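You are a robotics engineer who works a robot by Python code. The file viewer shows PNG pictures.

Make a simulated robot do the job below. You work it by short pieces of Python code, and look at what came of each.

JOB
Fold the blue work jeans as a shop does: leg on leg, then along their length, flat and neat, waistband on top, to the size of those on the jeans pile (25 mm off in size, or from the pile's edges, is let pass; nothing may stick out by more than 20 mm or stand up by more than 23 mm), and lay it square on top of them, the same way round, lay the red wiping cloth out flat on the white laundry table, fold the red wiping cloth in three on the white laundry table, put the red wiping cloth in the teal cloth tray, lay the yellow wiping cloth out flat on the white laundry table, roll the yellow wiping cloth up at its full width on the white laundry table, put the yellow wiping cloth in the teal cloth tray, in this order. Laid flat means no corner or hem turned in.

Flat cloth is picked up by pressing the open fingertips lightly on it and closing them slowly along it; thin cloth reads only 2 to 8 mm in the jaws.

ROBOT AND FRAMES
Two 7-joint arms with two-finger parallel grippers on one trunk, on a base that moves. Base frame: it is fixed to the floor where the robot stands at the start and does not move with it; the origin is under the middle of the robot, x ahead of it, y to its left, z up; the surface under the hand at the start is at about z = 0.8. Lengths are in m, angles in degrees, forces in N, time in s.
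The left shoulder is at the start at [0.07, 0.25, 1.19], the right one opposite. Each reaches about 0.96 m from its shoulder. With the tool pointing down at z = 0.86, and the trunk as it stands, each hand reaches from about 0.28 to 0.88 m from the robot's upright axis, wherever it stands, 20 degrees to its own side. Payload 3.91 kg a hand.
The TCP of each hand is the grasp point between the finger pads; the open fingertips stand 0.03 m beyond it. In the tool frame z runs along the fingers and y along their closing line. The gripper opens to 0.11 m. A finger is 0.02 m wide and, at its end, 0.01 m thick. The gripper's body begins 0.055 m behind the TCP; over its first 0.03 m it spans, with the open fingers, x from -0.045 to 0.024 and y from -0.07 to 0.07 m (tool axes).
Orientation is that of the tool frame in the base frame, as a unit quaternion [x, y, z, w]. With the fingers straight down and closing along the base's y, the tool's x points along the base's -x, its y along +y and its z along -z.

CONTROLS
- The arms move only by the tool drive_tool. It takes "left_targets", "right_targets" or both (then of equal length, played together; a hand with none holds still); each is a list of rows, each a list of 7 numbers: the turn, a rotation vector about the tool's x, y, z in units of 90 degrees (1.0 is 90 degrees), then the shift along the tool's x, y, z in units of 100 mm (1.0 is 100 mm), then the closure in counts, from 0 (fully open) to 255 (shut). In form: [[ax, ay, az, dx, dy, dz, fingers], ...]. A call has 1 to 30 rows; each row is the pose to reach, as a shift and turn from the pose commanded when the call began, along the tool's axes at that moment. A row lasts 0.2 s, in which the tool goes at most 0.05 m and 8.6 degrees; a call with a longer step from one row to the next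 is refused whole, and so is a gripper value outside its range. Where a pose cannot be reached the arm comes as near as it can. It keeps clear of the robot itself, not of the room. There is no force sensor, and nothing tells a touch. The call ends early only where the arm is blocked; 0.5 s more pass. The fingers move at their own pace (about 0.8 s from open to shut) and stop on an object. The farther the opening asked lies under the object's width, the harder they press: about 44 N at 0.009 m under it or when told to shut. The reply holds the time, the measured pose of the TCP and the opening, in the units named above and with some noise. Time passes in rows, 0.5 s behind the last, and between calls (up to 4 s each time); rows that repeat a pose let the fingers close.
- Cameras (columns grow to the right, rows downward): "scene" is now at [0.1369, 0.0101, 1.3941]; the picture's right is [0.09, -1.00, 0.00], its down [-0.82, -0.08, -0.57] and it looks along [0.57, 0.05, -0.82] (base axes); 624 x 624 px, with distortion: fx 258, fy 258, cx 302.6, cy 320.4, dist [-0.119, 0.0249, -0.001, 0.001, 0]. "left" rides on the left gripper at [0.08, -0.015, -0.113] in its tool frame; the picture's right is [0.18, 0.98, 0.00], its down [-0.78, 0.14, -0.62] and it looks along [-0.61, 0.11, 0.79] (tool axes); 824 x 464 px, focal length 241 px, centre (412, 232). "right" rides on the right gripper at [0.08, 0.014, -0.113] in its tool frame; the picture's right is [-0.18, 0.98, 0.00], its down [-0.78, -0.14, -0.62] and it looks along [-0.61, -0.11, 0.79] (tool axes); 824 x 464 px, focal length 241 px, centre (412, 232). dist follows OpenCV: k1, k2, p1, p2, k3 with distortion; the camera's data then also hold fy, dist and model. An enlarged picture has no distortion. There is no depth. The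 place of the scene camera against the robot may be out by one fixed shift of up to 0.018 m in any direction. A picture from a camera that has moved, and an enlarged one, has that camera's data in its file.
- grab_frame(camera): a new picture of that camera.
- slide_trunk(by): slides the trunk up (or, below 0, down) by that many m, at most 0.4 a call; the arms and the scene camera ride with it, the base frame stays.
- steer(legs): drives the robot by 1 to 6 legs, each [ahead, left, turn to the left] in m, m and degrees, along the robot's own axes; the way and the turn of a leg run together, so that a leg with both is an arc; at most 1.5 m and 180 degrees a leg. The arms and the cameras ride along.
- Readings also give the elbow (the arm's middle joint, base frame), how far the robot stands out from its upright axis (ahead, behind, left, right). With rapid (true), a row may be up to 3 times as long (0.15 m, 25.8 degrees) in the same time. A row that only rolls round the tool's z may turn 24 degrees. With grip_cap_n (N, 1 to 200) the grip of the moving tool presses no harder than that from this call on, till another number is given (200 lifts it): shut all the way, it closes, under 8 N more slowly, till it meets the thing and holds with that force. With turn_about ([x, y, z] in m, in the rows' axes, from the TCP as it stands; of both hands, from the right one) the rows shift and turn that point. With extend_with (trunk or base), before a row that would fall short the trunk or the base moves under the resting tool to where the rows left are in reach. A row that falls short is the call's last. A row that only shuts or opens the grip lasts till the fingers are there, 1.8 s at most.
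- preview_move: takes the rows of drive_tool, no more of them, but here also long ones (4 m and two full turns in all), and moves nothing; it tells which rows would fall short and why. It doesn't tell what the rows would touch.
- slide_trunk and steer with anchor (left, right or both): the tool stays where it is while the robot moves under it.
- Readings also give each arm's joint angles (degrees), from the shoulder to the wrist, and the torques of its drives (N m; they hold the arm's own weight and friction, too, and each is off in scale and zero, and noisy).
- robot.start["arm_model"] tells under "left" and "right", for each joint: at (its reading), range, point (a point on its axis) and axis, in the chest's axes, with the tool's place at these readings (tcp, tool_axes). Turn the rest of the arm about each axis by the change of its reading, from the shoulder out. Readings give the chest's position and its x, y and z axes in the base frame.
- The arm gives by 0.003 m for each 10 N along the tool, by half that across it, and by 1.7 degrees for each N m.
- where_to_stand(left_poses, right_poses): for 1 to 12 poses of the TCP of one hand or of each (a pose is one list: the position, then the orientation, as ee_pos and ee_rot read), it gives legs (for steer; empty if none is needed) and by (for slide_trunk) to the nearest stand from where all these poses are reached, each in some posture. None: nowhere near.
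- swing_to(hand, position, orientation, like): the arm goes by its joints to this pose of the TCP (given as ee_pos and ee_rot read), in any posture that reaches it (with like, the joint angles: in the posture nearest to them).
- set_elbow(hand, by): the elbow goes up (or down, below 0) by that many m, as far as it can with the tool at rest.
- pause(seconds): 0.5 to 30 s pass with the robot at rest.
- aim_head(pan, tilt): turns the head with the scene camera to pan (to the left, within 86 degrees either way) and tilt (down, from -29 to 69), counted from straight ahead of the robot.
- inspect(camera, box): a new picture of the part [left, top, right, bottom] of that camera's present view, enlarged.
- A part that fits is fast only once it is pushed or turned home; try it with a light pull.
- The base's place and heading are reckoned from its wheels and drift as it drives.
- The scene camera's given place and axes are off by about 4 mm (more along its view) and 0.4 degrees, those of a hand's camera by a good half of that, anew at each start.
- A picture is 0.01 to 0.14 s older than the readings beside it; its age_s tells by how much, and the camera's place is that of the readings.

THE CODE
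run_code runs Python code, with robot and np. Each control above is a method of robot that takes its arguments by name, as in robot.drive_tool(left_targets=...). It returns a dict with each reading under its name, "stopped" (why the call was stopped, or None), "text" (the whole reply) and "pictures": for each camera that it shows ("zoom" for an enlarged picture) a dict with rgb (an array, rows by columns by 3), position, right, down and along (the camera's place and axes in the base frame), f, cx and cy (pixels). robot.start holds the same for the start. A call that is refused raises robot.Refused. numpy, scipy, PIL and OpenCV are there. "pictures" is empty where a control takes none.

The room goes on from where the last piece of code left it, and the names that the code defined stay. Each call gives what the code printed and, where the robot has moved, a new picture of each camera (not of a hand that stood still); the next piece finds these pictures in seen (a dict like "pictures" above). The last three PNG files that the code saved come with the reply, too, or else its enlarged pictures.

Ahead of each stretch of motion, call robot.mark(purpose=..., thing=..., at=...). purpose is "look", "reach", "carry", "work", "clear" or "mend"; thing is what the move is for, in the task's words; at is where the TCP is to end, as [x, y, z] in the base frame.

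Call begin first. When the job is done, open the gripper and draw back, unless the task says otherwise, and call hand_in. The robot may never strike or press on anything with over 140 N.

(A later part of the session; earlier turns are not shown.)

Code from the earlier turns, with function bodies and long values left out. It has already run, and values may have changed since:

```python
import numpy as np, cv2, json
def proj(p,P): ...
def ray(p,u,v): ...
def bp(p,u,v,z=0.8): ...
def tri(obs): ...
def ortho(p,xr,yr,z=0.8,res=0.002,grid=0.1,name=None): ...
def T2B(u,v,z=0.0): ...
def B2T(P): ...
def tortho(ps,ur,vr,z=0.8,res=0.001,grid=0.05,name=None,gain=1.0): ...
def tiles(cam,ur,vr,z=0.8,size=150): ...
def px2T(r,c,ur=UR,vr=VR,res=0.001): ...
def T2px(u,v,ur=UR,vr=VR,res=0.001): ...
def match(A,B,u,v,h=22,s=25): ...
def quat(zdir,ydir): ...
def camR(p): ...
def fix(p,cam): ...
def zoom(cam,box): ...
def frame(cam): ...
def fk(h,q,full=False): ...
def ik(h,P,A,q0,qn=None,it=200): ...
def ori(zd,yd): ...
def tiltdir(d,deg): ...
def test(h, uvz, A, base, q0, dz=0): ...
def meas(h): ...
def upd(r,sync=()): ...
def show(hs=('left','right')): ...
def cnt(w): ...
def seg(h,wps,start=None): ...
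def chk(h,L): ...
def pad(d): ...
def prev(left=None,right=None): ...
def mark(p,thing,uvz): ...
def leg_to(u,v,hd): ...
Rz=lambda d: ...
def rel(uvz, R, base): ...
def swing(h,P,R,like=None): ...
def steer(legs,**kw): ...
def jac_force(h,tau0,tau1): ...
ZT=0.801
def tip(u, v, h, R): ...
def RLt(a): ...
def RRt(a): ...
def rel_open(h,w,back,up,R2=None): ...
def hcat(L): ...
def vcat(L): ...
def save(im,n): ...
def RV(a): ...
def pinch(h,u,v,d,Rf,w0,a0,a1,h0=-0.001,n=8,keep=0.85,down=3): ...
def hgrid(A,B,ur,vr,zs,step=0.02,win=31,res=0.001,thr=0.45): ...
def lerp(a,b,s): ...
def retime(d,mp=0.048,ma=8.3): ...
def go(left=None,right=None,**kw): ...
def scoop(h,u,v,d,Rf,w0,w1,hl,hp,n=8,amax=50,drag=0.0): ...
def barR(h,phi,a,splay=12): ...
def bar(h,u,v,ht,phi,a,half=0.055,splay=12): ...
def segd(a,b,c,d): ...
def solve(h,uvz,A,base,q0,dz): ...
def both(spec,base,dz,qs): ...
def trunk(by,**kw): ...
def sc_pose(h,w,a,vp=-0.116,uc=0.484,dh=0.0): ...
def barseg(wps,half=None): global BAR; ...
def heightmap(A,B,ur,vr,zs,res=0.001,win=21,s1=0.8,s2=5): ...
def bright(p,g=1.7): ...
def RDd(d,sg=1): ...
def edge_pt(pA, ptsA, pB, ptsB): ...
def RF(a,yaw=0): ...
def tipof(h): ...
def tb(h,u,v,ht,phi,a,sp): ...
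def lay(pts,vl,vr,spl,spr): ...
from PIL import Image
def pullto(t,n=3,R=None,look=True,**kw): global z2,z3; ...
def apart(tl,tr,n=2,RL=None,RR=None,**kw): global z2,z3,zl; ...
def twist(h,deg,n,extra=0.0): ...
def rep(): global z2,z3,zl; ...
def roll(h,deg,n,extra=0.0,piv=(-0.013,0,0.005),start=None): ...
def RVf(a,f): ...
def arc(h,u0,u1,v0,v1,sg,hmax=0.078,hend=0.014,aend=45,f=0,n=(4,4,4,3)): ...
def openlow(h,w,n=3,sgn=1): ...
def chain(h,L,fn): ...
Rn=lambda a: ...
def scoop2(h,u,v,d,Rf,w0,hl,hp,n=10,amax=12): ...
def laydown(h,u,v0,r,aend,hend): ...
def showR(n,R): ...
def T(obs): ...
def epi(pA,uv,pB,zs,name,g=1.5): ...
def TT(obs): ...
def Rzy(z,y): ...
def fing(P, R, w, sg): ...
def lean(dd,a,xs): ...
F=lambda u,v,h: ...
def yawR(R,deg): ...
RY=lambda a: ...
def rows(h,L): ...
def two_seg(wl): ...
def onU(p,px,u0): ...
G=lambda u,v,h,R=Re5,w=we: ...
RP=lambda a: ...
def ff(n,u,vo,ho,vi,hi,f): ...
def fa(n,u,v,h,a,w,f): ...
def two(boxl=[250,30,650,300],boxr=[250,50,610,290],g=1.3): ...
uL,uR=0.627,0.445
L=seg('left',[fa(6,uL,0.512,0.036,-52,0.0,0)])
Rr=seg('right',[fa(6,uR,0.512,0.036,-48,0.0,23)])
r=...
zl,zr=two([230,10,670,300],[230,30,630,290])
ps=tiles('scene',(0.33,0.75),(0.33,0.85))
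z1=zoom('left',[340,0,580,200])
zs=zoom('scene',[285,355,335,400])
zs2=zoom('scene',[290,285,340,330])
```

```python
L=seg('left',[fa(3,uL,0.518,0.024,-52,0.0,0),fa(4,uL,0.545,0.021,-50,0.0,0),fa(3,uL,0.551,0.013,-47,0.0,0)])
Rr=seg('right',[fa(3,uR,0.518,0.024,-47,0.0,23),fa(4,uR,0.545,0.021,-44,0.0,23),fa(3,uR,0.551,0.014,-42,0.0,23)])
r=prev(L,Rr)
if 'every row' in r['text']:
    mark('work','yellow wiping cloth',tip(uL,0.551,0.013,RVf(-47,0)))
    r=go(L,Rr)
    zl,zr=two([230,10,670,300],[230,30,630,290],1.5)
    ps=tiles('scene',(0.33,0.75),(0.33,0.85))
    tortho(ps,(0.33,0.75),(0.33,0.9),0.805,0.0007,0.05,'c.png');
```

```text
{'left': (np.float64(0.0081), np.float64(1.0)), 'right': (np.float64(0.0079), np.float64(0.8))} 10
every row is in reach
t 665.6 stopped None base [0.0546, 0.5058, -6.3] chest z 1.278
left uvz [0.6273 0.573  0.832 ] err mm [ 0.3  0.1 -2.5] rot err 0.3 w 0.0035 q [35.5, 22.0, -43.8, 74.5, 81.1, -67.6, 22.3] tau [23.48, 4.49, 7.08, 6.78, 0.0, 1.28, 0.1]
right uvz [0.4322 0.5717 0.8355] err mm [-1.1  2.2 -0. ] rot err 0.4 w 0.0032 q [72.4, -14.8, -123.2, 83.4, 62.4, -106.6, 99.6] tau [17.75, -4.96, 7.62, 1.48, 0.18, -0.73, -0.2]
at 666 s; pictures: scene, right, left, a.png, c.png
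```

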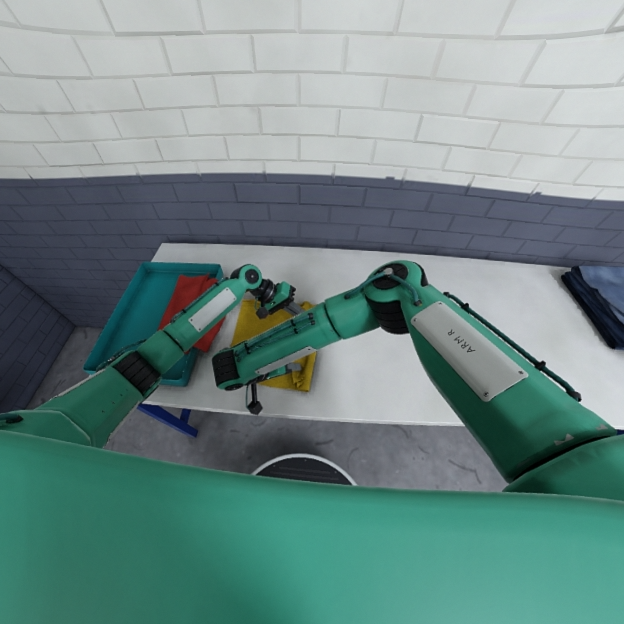

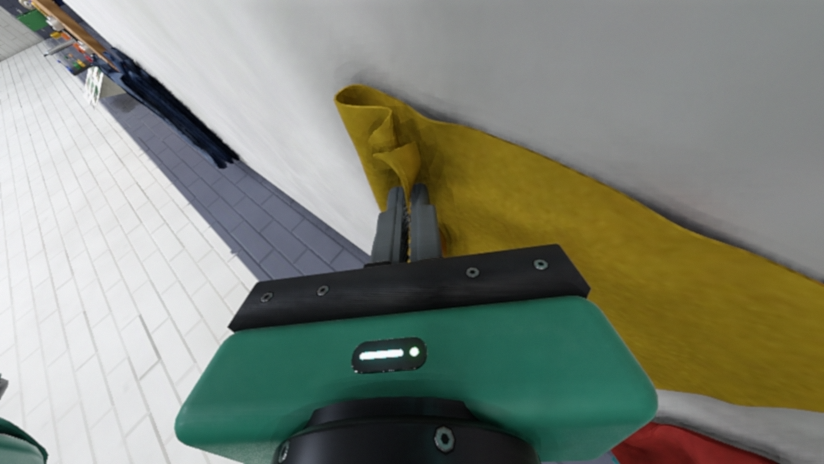

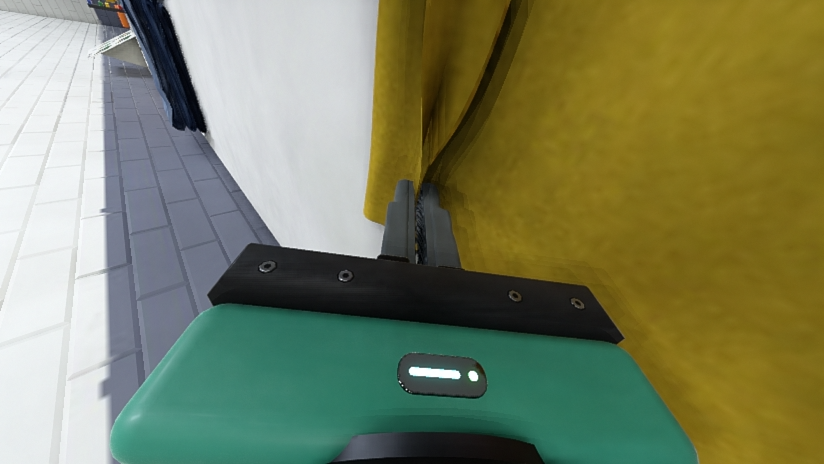

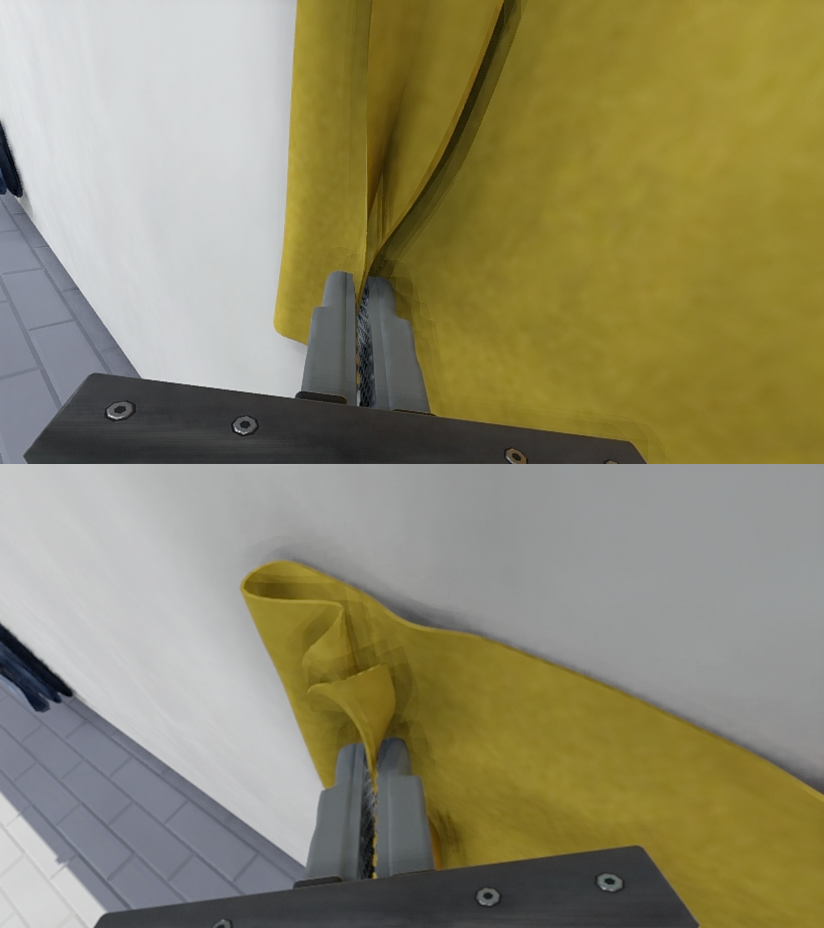

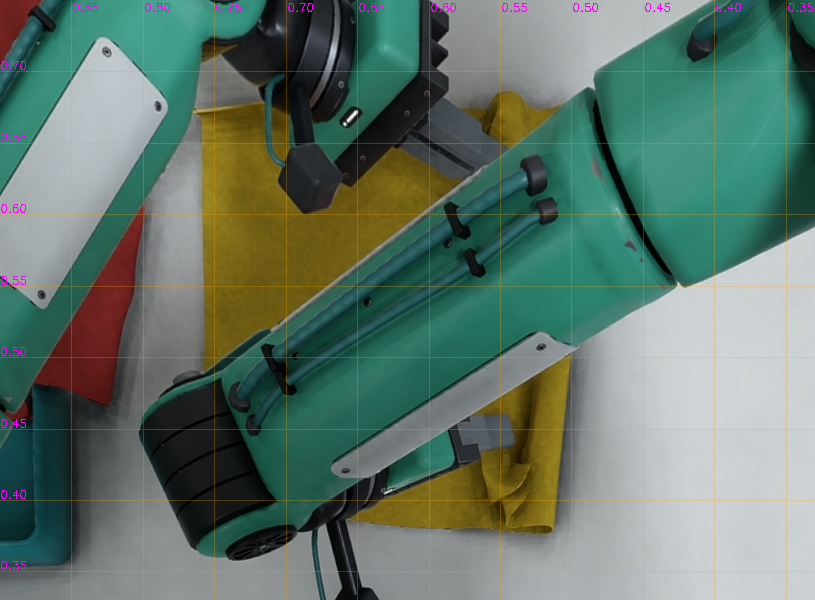

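```python
L=seg('left',[fa(3,uL,0.530,0.028,-40,0.0,0),fa(4,uL,0.465,0.030,-25,0.0,0),fa(4,0.626,0.428,0.009,-14,0.0,0)])
Rr=seg('right',[fa(3,uR,0.530,0.028,-38,0.0,21),fa(4,uR,0.465,0.030,-25,0.0,17),fa(4,0.444,0.429,0.010,-14,0.0,13)])
L=chain('left',L,lambda:seg('left',[ff(3,0.626,0.426,0.010,0.456,0.005,0),ff(4,0.626,0.424,0.008,0.505,0.008,0)]))
Rr=chain('right',Rr,lambda:seg('right',[ff(3,0.444,0.427,0.011,0.457,0.006,13),ff(4,0.444,0.425,0.009,0.505,0.009,12)]))
r=prev(L,Rr)
if 'every row' in r['text']:
    mark('mend','yellow wiping cloth',tip(0.626,0.465,0.008,RVf(0,0)))
    r=go(L,Rr)
    zl,zr=two([230,10,670,300],[230,30,630,290],1.4)
    ps=tiles('scene',(0.33,0.75),(0.33,0.85))
    tortho(ps,(0.33,0.75),(0.33,0.9),0.805,0.0007,0.05,'c.png');
```

```text
{'left': (np.float64(0.0205), np.float64(3.8)), 'right': (np.float64(0.0201), np.float64(3.4))} 18
every row is in reach
t 670.1 stopped None base [0.0546, 0.5058, -6.3] chest z 1.2776
left uvz [0.6268 0.4635 0.8381] err mm [ 0.8 -1.  -0.9] rot err 0.2 w 0.0809 q [53.5, 2.8, -67.8, 64.7, 48.9, -89.7, 54.7] tau [24.17, -2.9, 7.01, 5.68, -0.24, 0.05, 0.08]
right uvz [0.4357 0.466  0.8389] err mm [-2.   1.  -0.4] rot err 0.3 w 0.0794 q [74.3, 21.9, -114.8, 113.0, 50.2, -71.2, 103.6] tau [19.86, 1.4, 7.07, 2.09, -0.47, -0.18, -0.2]
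at 670 s; pictures: scene, right, left, a.png, c.png
```

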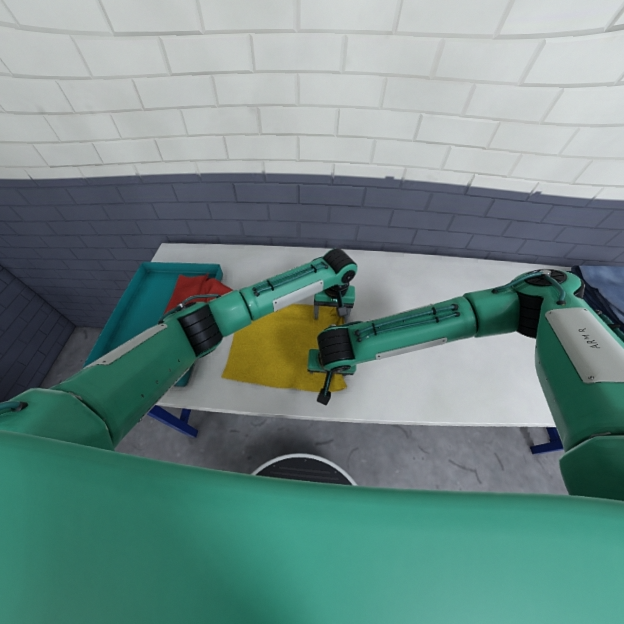

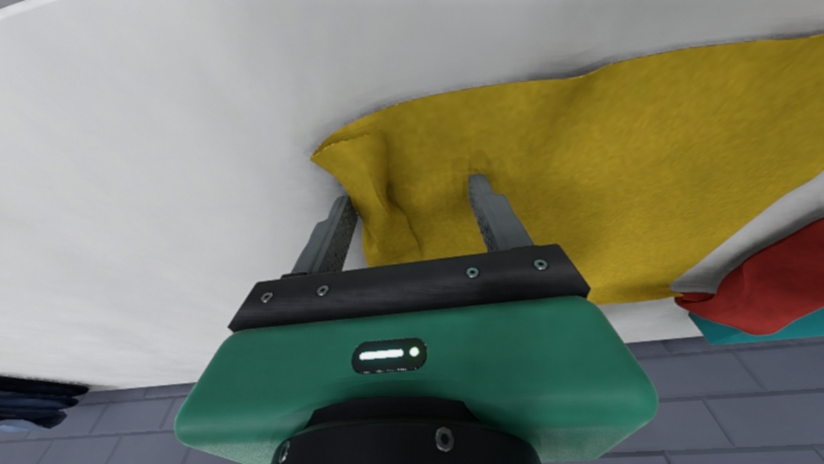

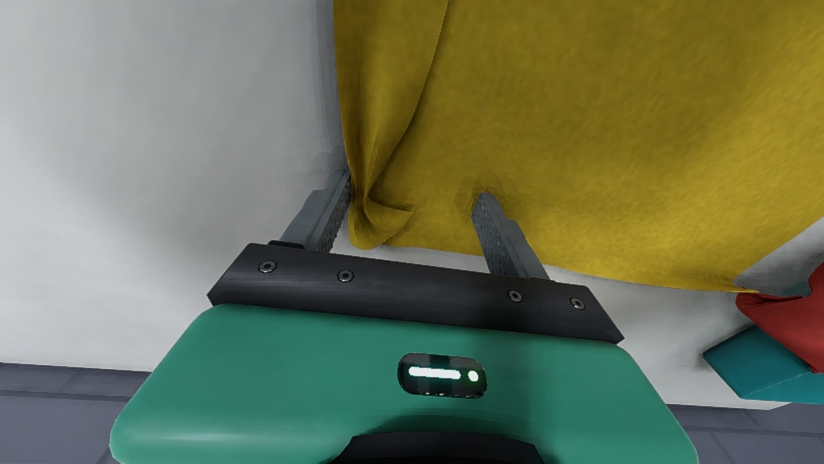

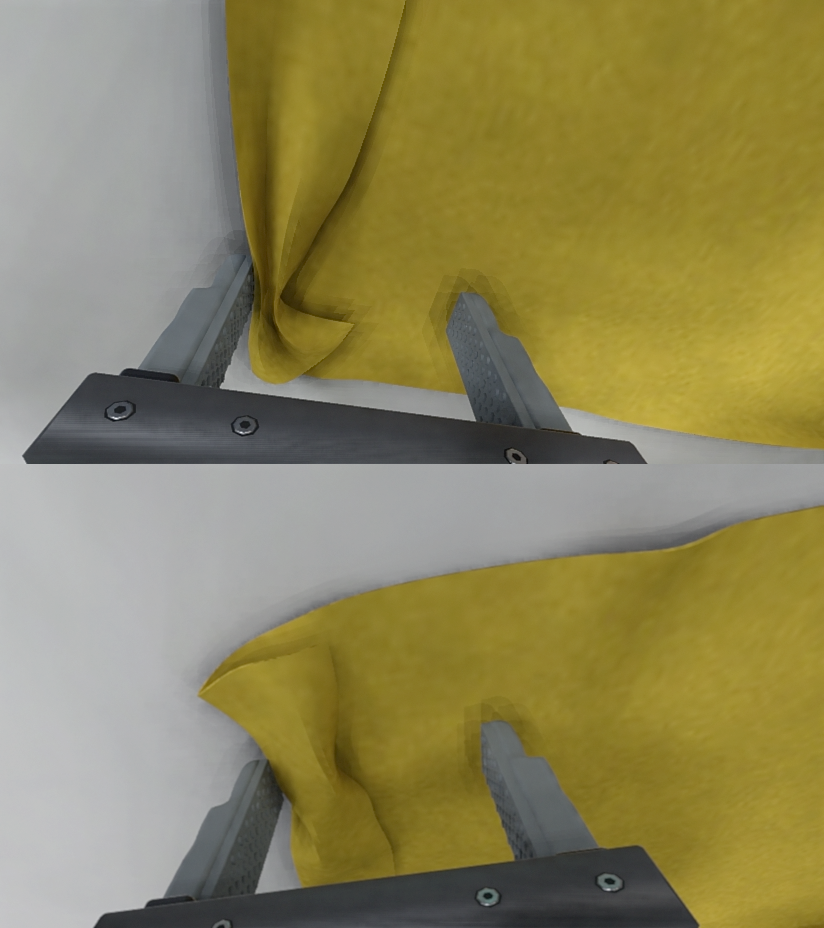

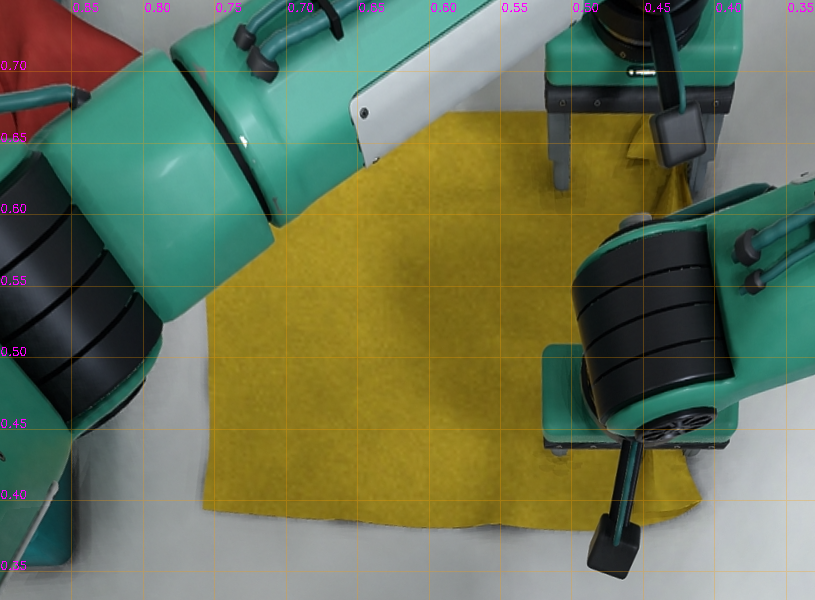

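```python
z1=zoom('left',[310,140,480,260]);Image.fromarray(np.array(bright(z1,1.6))).save('a.png')
zs=zoom('scene',[320,298,356,334]);Image.fromarray(np.array(bright(zs,1.4))).save('b.png')
z2=zoom('right',[290,110,490,275]);Image.fromarray(np.array(bright(z2,1.4))).save('c.png')
```

```text
at 670 s; pictures: a.png, b.png, c.png
```

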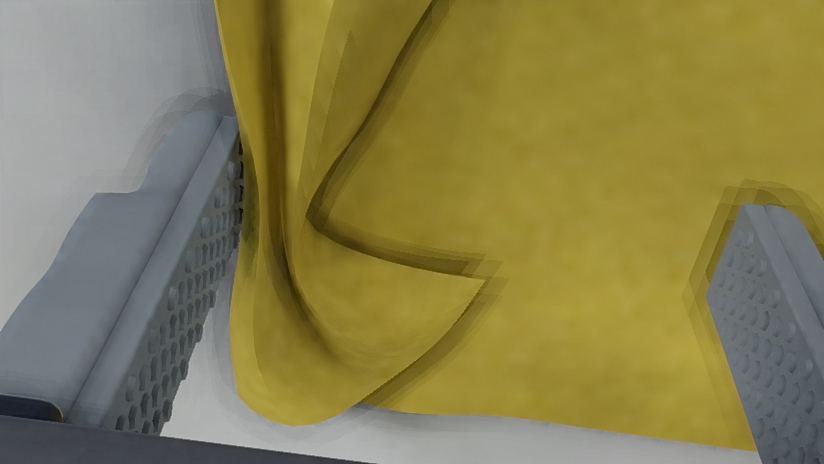

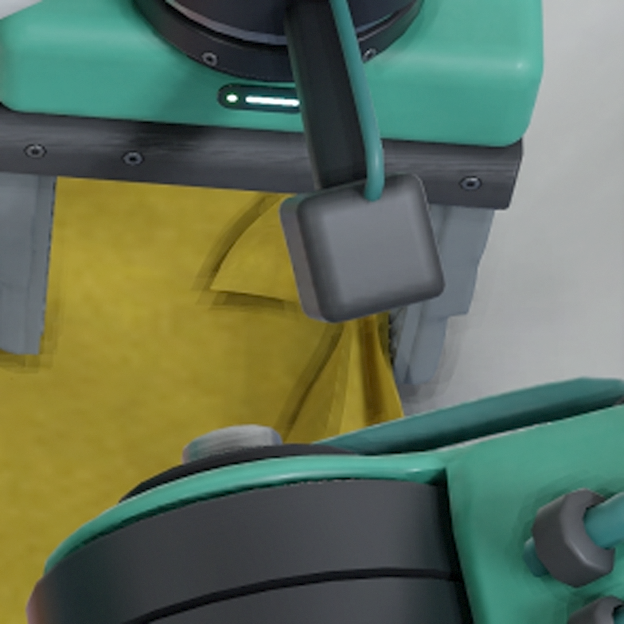

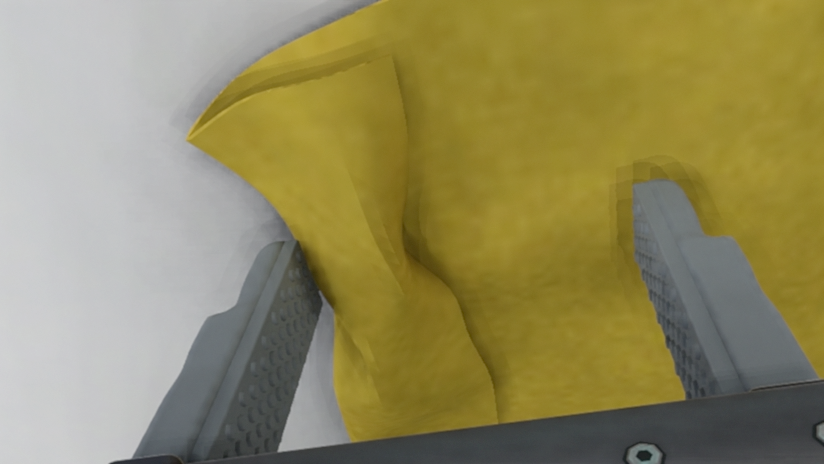

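```python
print('D',TT([(z1,485,280),(zs,212,290)]))
print('notch',[np.round(B2T(bp(z1,310,220,ZT+h)),3) for h in (0.004,0.012,0.02)])
zs3=zoom('scene',[318,362,358,402]);Image.fromarray(np.array(bright(zs3,1.4))).save('b.png')
pl=tiles('left',(0.45,0.70),(0.38,0.55),size=300);pr=tiles('right',(0.36,0.68),(0.38,0.55),size=300)
a=tortho(pl,(0.36,0.70),(0.37,0.56),0.811,0.0004,0.02,None,1.3)
b=tortho(pr,(0.36,0.70),(0.37,0.56),0.811,0.0004,0.02,None,1.3)
Image.fromarray(np.hstack([a,b])).save('a.png')
```

```text
D (array([0.6254, 0.4639, 0.0274]), np.float64(0.0023))
notch [array([0.636, 0.434, 0.805]), array([0.631, 0.435, 0.813]), array([0.626, 0.436, 0.821])]
at 670 s; pictures: b.png, a.png
```

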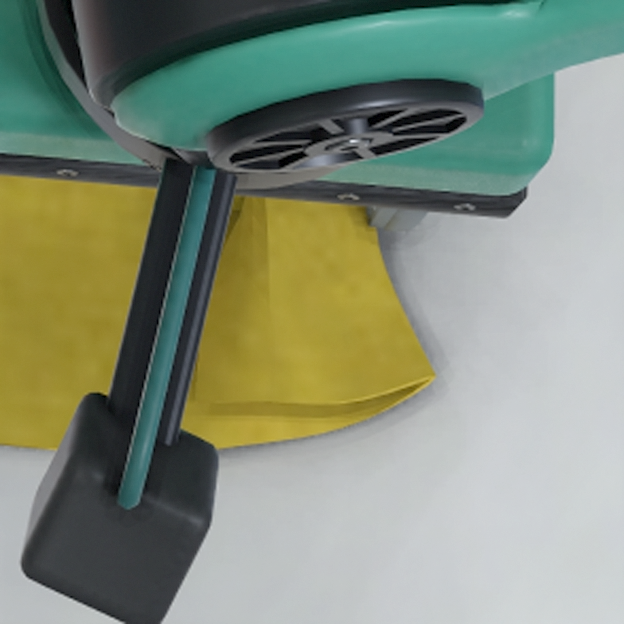

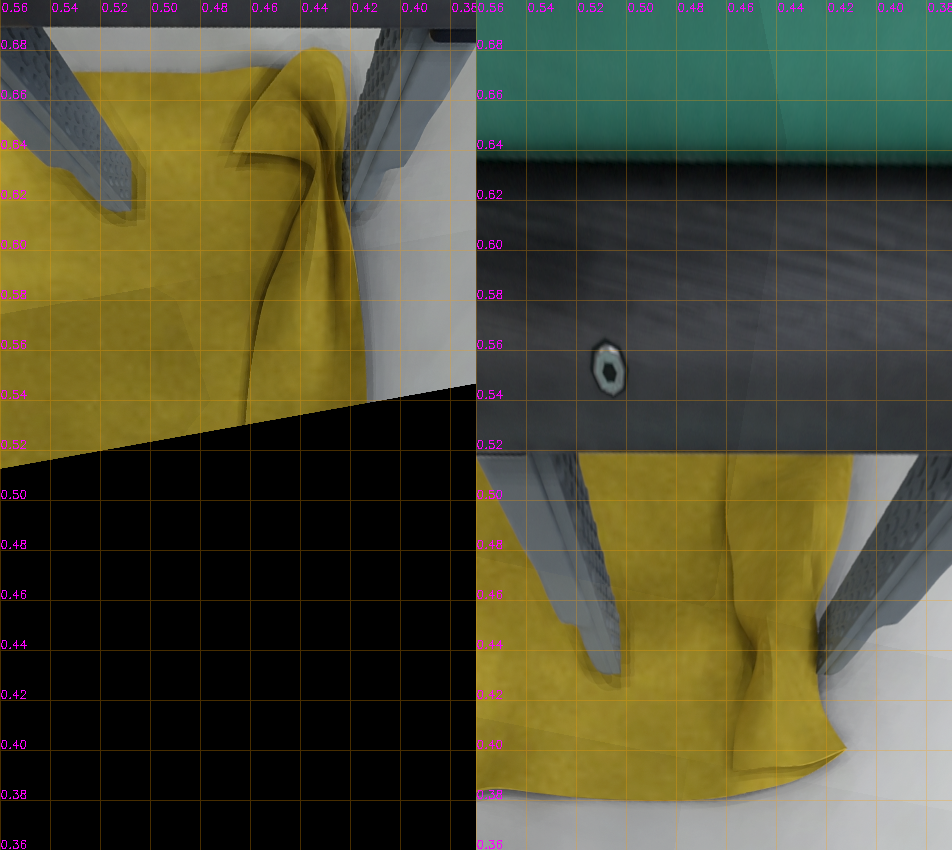

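```python
L=seg('left',[ff(3,0.632,0.412,0.030,0.490,0.030,0),ff(3,0.660,0.408,0.048,0.460,0.048,0)])
Rr=seg('right',[ff(3,0.438,0.408,0.030,0.485,0.030,12),ff(3,0.412,0.395,0.046,0.445,0.046,10)])
r=prev(L,Rr)
if 'every row' in r['text']:
    mark('reach','yellow wiping cloth',tip(0.66,0.434,0.048,RVf(0,0)))
    r=go(L,Rr)
    zl,zr=two([270,40,590,260],[270,100,570,280],1.4)
    ps=tiles('scene',(0.33,0.75),(0.33,0.85))
    tortho(ps,(0.33,0.75),(0.33,0.9),0.805,0.0007,0.05,'c.png');
```

```text
{'left': (np.float64(0.0148), np.float64(0.0)), 'right': (np.float64(0.0154), np.float64(0.7))} 6
every row is in reach
t 671.8 stopped None base [0.0546, 0.5058, -6.3] chest z 1.2781
left uvz [0.6615 0.4331 0.8775] err mm [ 1.5 -0.9 -1.5] rot err 0.4 w 0.0523 q [59.3, -3.2, -67.1, 55.0, 51.3, -90.4, 51.8] tau [26.17, -3.66, 6.0, 5.88, -0.31, 0.19, 0.09]
right uvz [0.4052 0.4194 0.8769] err mm [-1.6 -0.6  0.4] rot err 0.4 w 0.0499 q [77.6, 29.4, -115.2, 123.4, 51.9, -73.2, 104.0] tau [18.87, 0.62, 7.92, 1.8, -0.29, -0.28, -0.23]
at 672 s; pictures: scene, right, left, a.png, c.png
```

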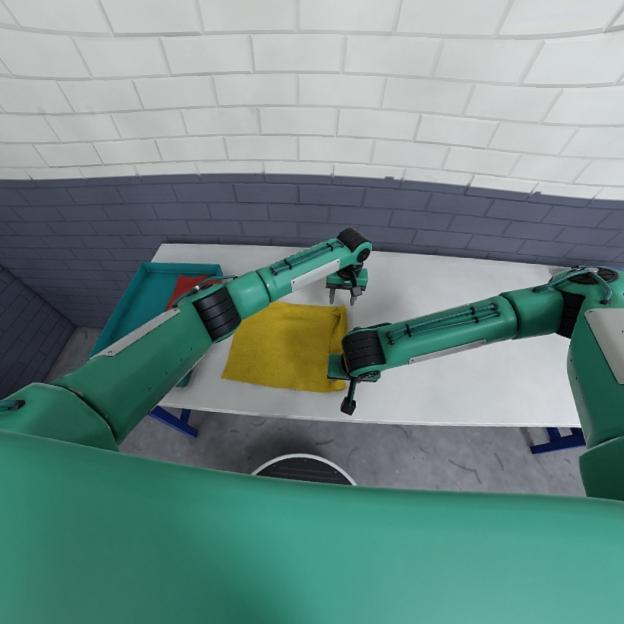

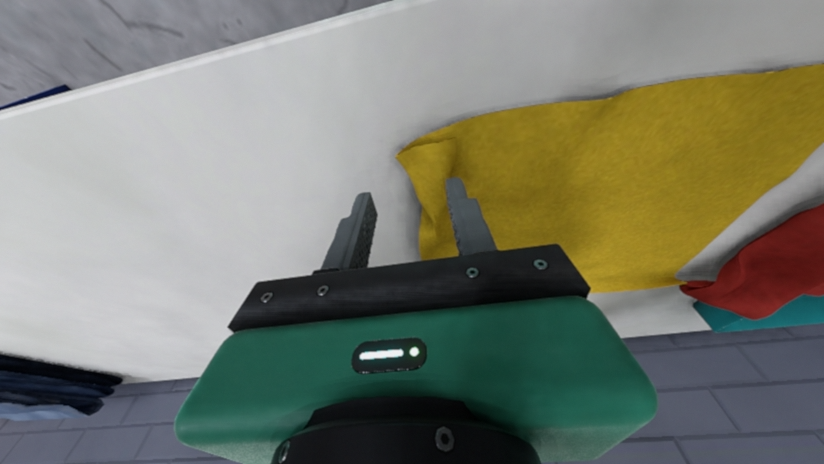

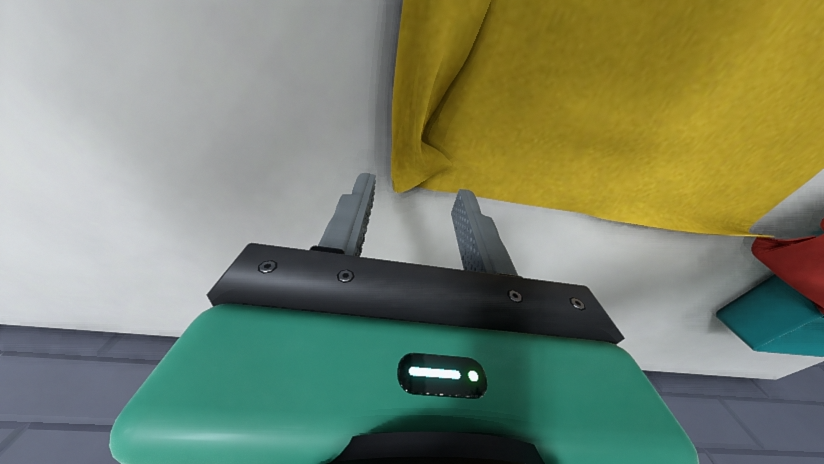

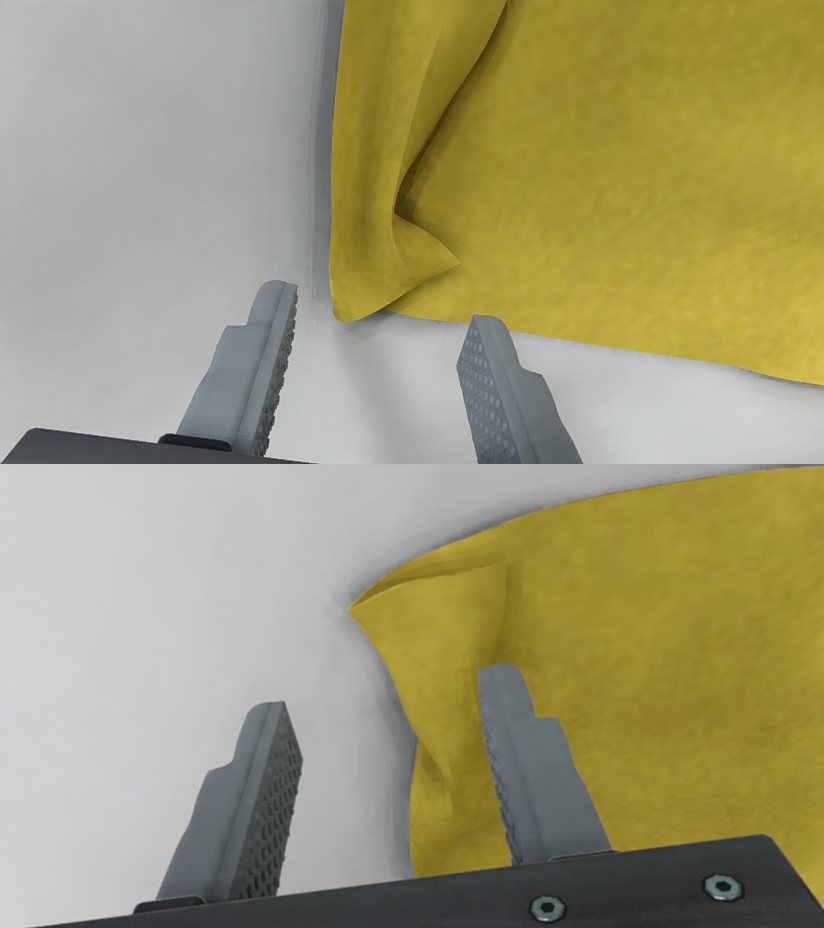

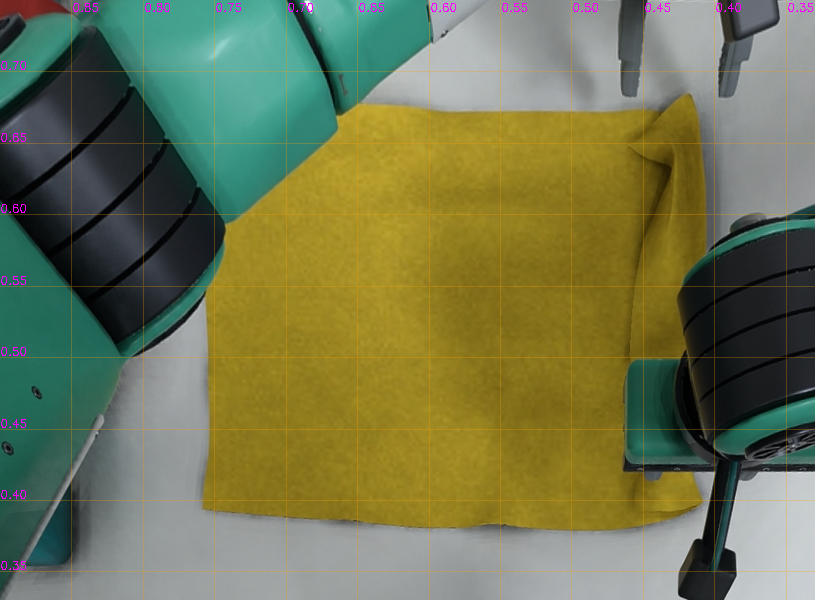

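```python
print('near apex',TT([(zr,349,608-464),(z2,189,138),(zs3,433,378)]),TT([(zr,349,608-464),(z2,189,138)]))
print('C',TT([(zr,505,562-464),(z2,393,57)]))
zs4=zoom('scene',[322,296,358,332]);Image.fromarray(np.array(bright(zs4,1.3))).save('b.png')
z3=zoom('left',[360,90,500,210]);Image.fromarray(np.array(bright(z3,1.3))).save('a.png')
```

```text
near apex (array([0.4018, 0.4093, 0.0039]), np.float64(0.0006)) (array([0.4042, 0.4083, 0.0011]), np.float64(0.001))
C (array([0.3963, 0.4563, 0.0019]), np.float64(0.0004))
at 672 s; pictures: b.png, a.png
```

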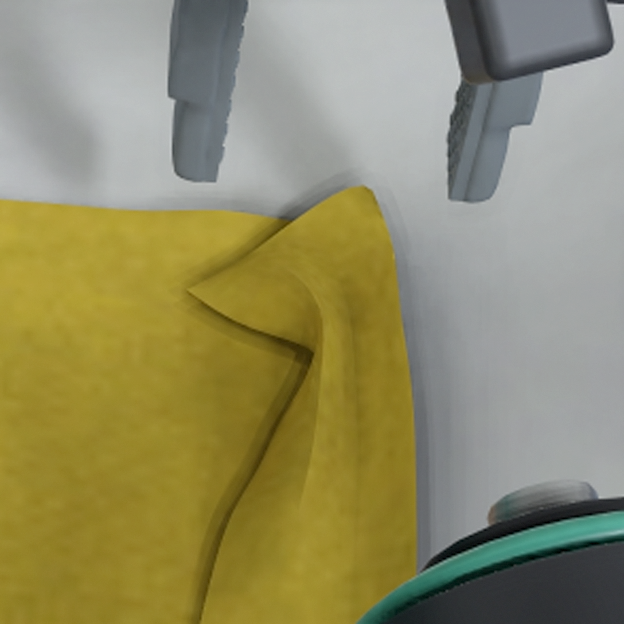

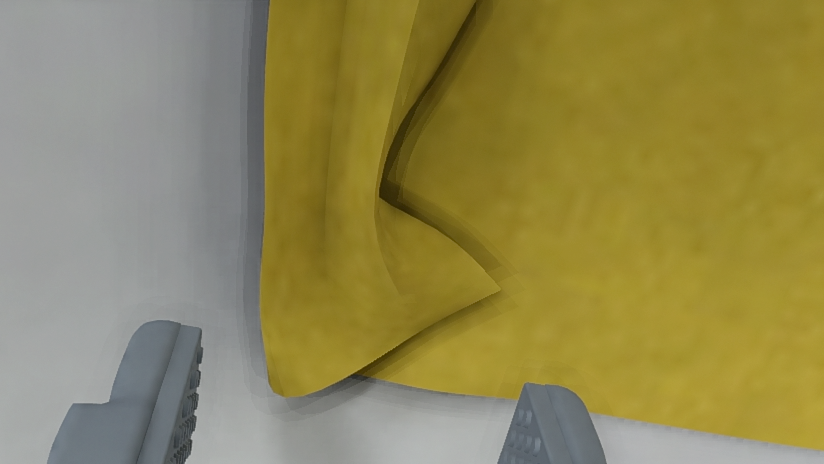

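```python
print('far apex',TT([(z3,285,396),(zs4,365,186)]))
print('D',TT([(z3,501,289),(zs4,188,291)]))
print('notch',TT([(z3,380,197),(zs4,312,354)]))
print('base edge',[np.round(B2T(bp(z3,x,y,ZT+0.002)),3) for x,y in[(365,375),(520,400)]],[np.round(B2T(bp(zs4,x,y,ZT+0.002)),3) for x,y in[(285,218),(150,210)]])
```

```text
far apex (array([0.6727, 0.4227, 0.0223]), np.float64(0.0031))
D (array([0.648 , 0.4632, 0.0086]), np.float64(0.0032))
notch (array([0.6362, 0.4343, 0.0026]), np.float64(0.0045))
base edge [array([0.677, 0.443, 0.803]), array([0.678, 0.479, 0.803])] [array([0.675, 0.437, 0.803]), array([0.674, 0.471, 0.803])]
at 672 s; pictures: none, as the robot has not moved
```

```python
uL,uR=0.660,0.417
SL=scoop2('left',uL,0.409,(0,1),lambda a:RVf(a,0),0.036,0.003,0.009,n=8,amax=11)
SR=scoop2('right',uR,0.403,(0,1),lambda a:RVf(a,8),0.034,0.0005,0.0055,n=8,amax=24)
def topose(h,n,S): return seg(h,[(n,tuple(B2T(S[0])),S[1],S[2])])
L=topose('left',4,SL[0])+SL[1:]+[SL[-1]]
Rr=topose('right',4,SR[0])+SR[1:]+[SR[-1]]
r=prev(L,Rr)
if 'every row' in r['text']:
    mark('reach','yellow wiping cloth',tuple(B2T(SL[-1][0])))
    r=go(L,Rr)
    zl,zr=two([270,40,590,260],[270,100,570,280],1.4)
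    ps=tiles('scene',(0.33,0.75),(0.33,0.85))
    tortho(ps,(0.33,0.75),(0.33,0.9),0.805,0.0007,0.05,'c.png');
```

```text
{'left': (np.float64(0.011), np.float64(2.4)), 'right': (np.float64(0.011), np.float64(6.0))} 13
every row is in reach
t 674.5 stopped None base [0.0546, 0.5057, -6.3] chest z 1.2794
left uvz [0.6612 0.4364 0.8336] err mm [ 1.2 -2.4  0.2] rot err 0.4 w 0.0029 q [59.4, -9.5, -72.2, 42.5, 46.1, -90.4, 50.3] tau [24.51, -4.52, 4.41, 4.13, -0.25, -0.03, 0.01]
right uvz [0.4106 0.4198 0.8333] err mm [-2.2 -4.7  4.7] rot err 0.4 w 0.0045 q [68.4, 40.9, -113.1, 119.3, 44.4, -44.9, 96.3] tau [12.67, -2.85, 4.76, 1.04, -0.22, 1.13, -0.19]
at 674 s; pictures: scene, right, left, a.png, c.png
```

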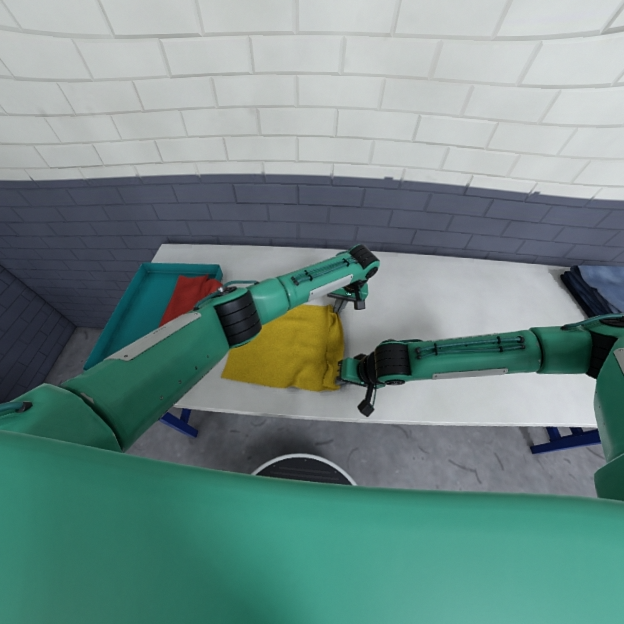

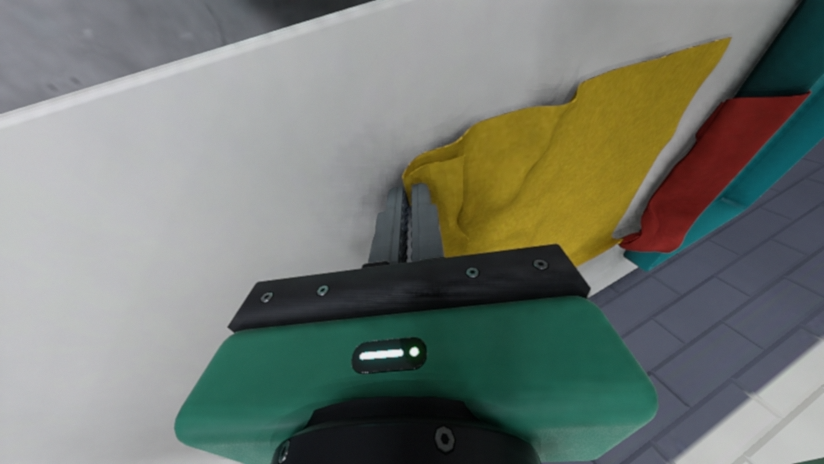

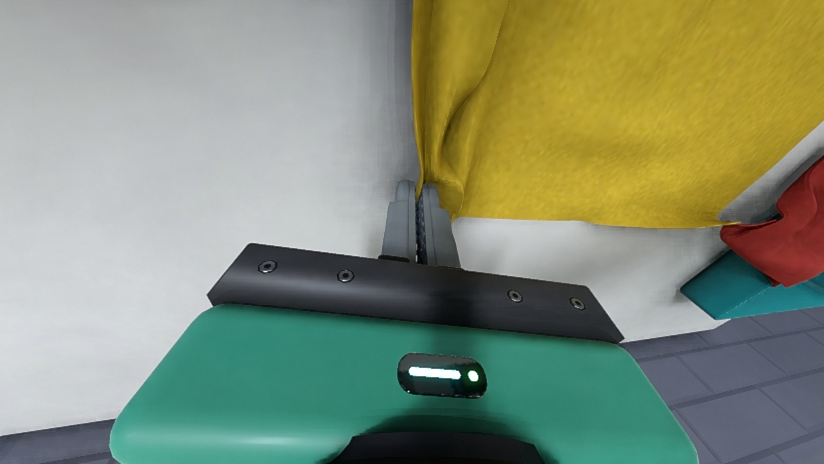

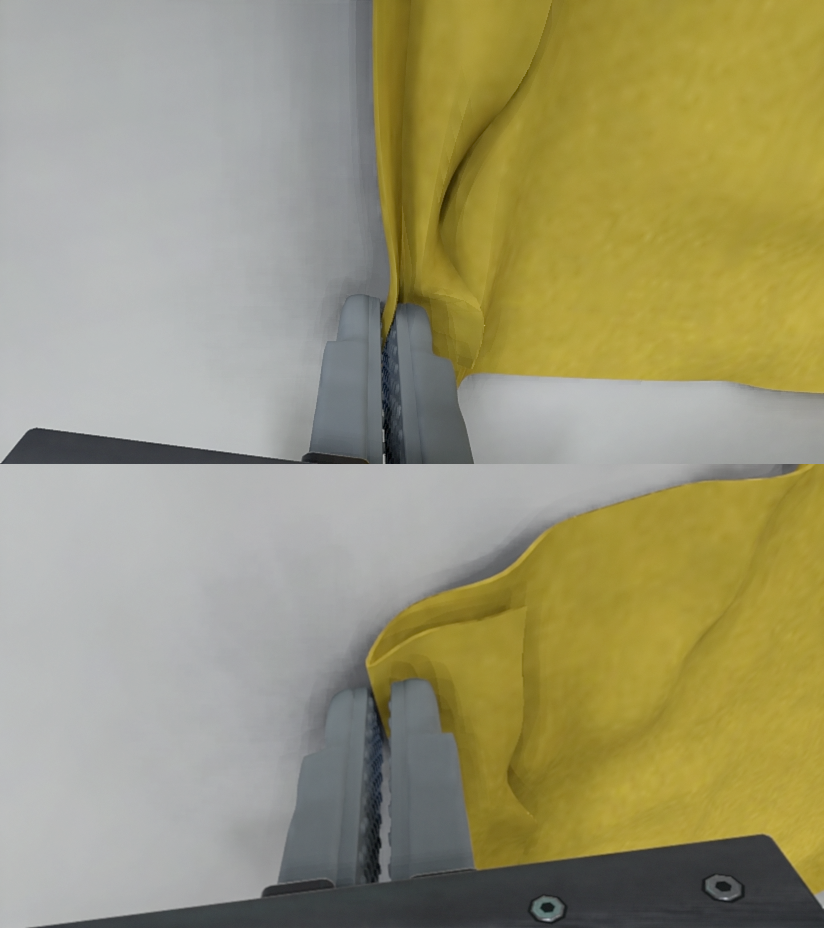

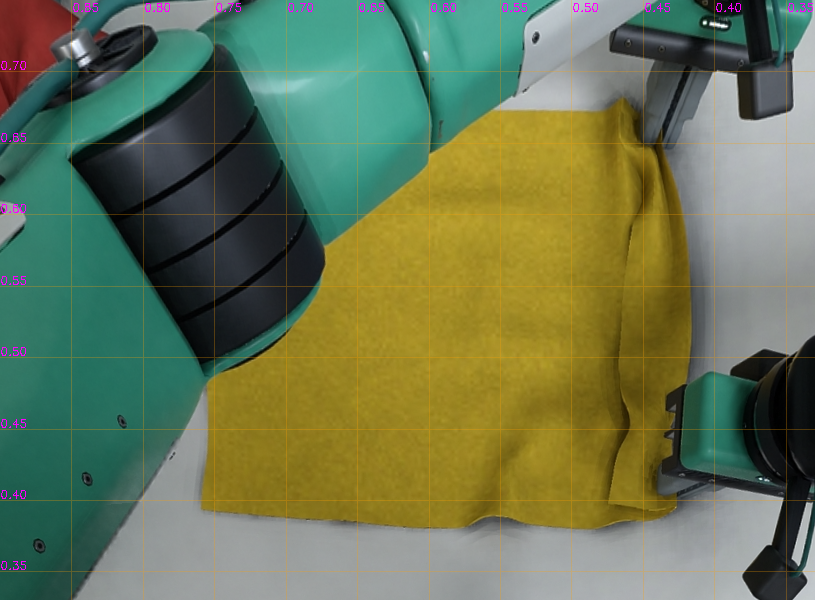

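```python
uL,uR=0.661,0.401
L=seg('left',[fa(2,uL,0.445,0.012,5,0.0,0),fa(4,uL,0.452,0.038,-16,0.0,0),fa(5,uL,0.490,0.048,-45,0.0,0)])
Rr=seg('right',[fa(2,0.414,0.437,0.012,16,0.0,8),fa(4,0.405,0.450,0.038,-12,0.0,10),fa(5,uR,0.490,0.048,-42,0.0,12)])
r=prev(L,Rr)
if 'every row' in r['text']:
    mark('work','yellow wiping cloth',tip(uL,0.49,0.048,RVf(-45,0)))
    r=go(L,Rr)
    zl,zr=two([230,0,670,290],[230,40,630,290],1.4)
    ps=tiles('scene',(0.33,0.75),(0.33,0.85))
    tortho(ps,(0.33,0.75),(0.33,0.9),0.805,0.0007,0.05,'c.png');
```

```text
{'left': (np.float64(0.0129), np.float64(5.8)), 'right': (np.float64(0.0125), np.float64(7.0))} 11
every row is in reach
t 677.2 stopped None base [0.0546, 0.5058, -6.3] chest z 1.2773
left uvz [0.6633 0.5117 0.869 ] err mm [ 2.3  0.5 -1.2] rot err 0.3 w 0.0029 q [42.2, 14.2, -44.9, 69.1, 76.1, -69.8, 27.7] tau [24.48, 1.28, 5.8, 7.27, 0.25, 0.55, 0.1]
right uvz [0.3936 0.5109 0.8708] err mm [-1.2  1.3 -0. ] rot err 0.2 w 0.0021 q [78.1, -7.2, -121.5, 97.2, 75.5, -105.9, 106.9] tau [18.66, -1.62, 7.47, 0.99, -0.07, -0.82, -0.22]
at 678 s; pictures: scene, right, left, a.png, c.png
```

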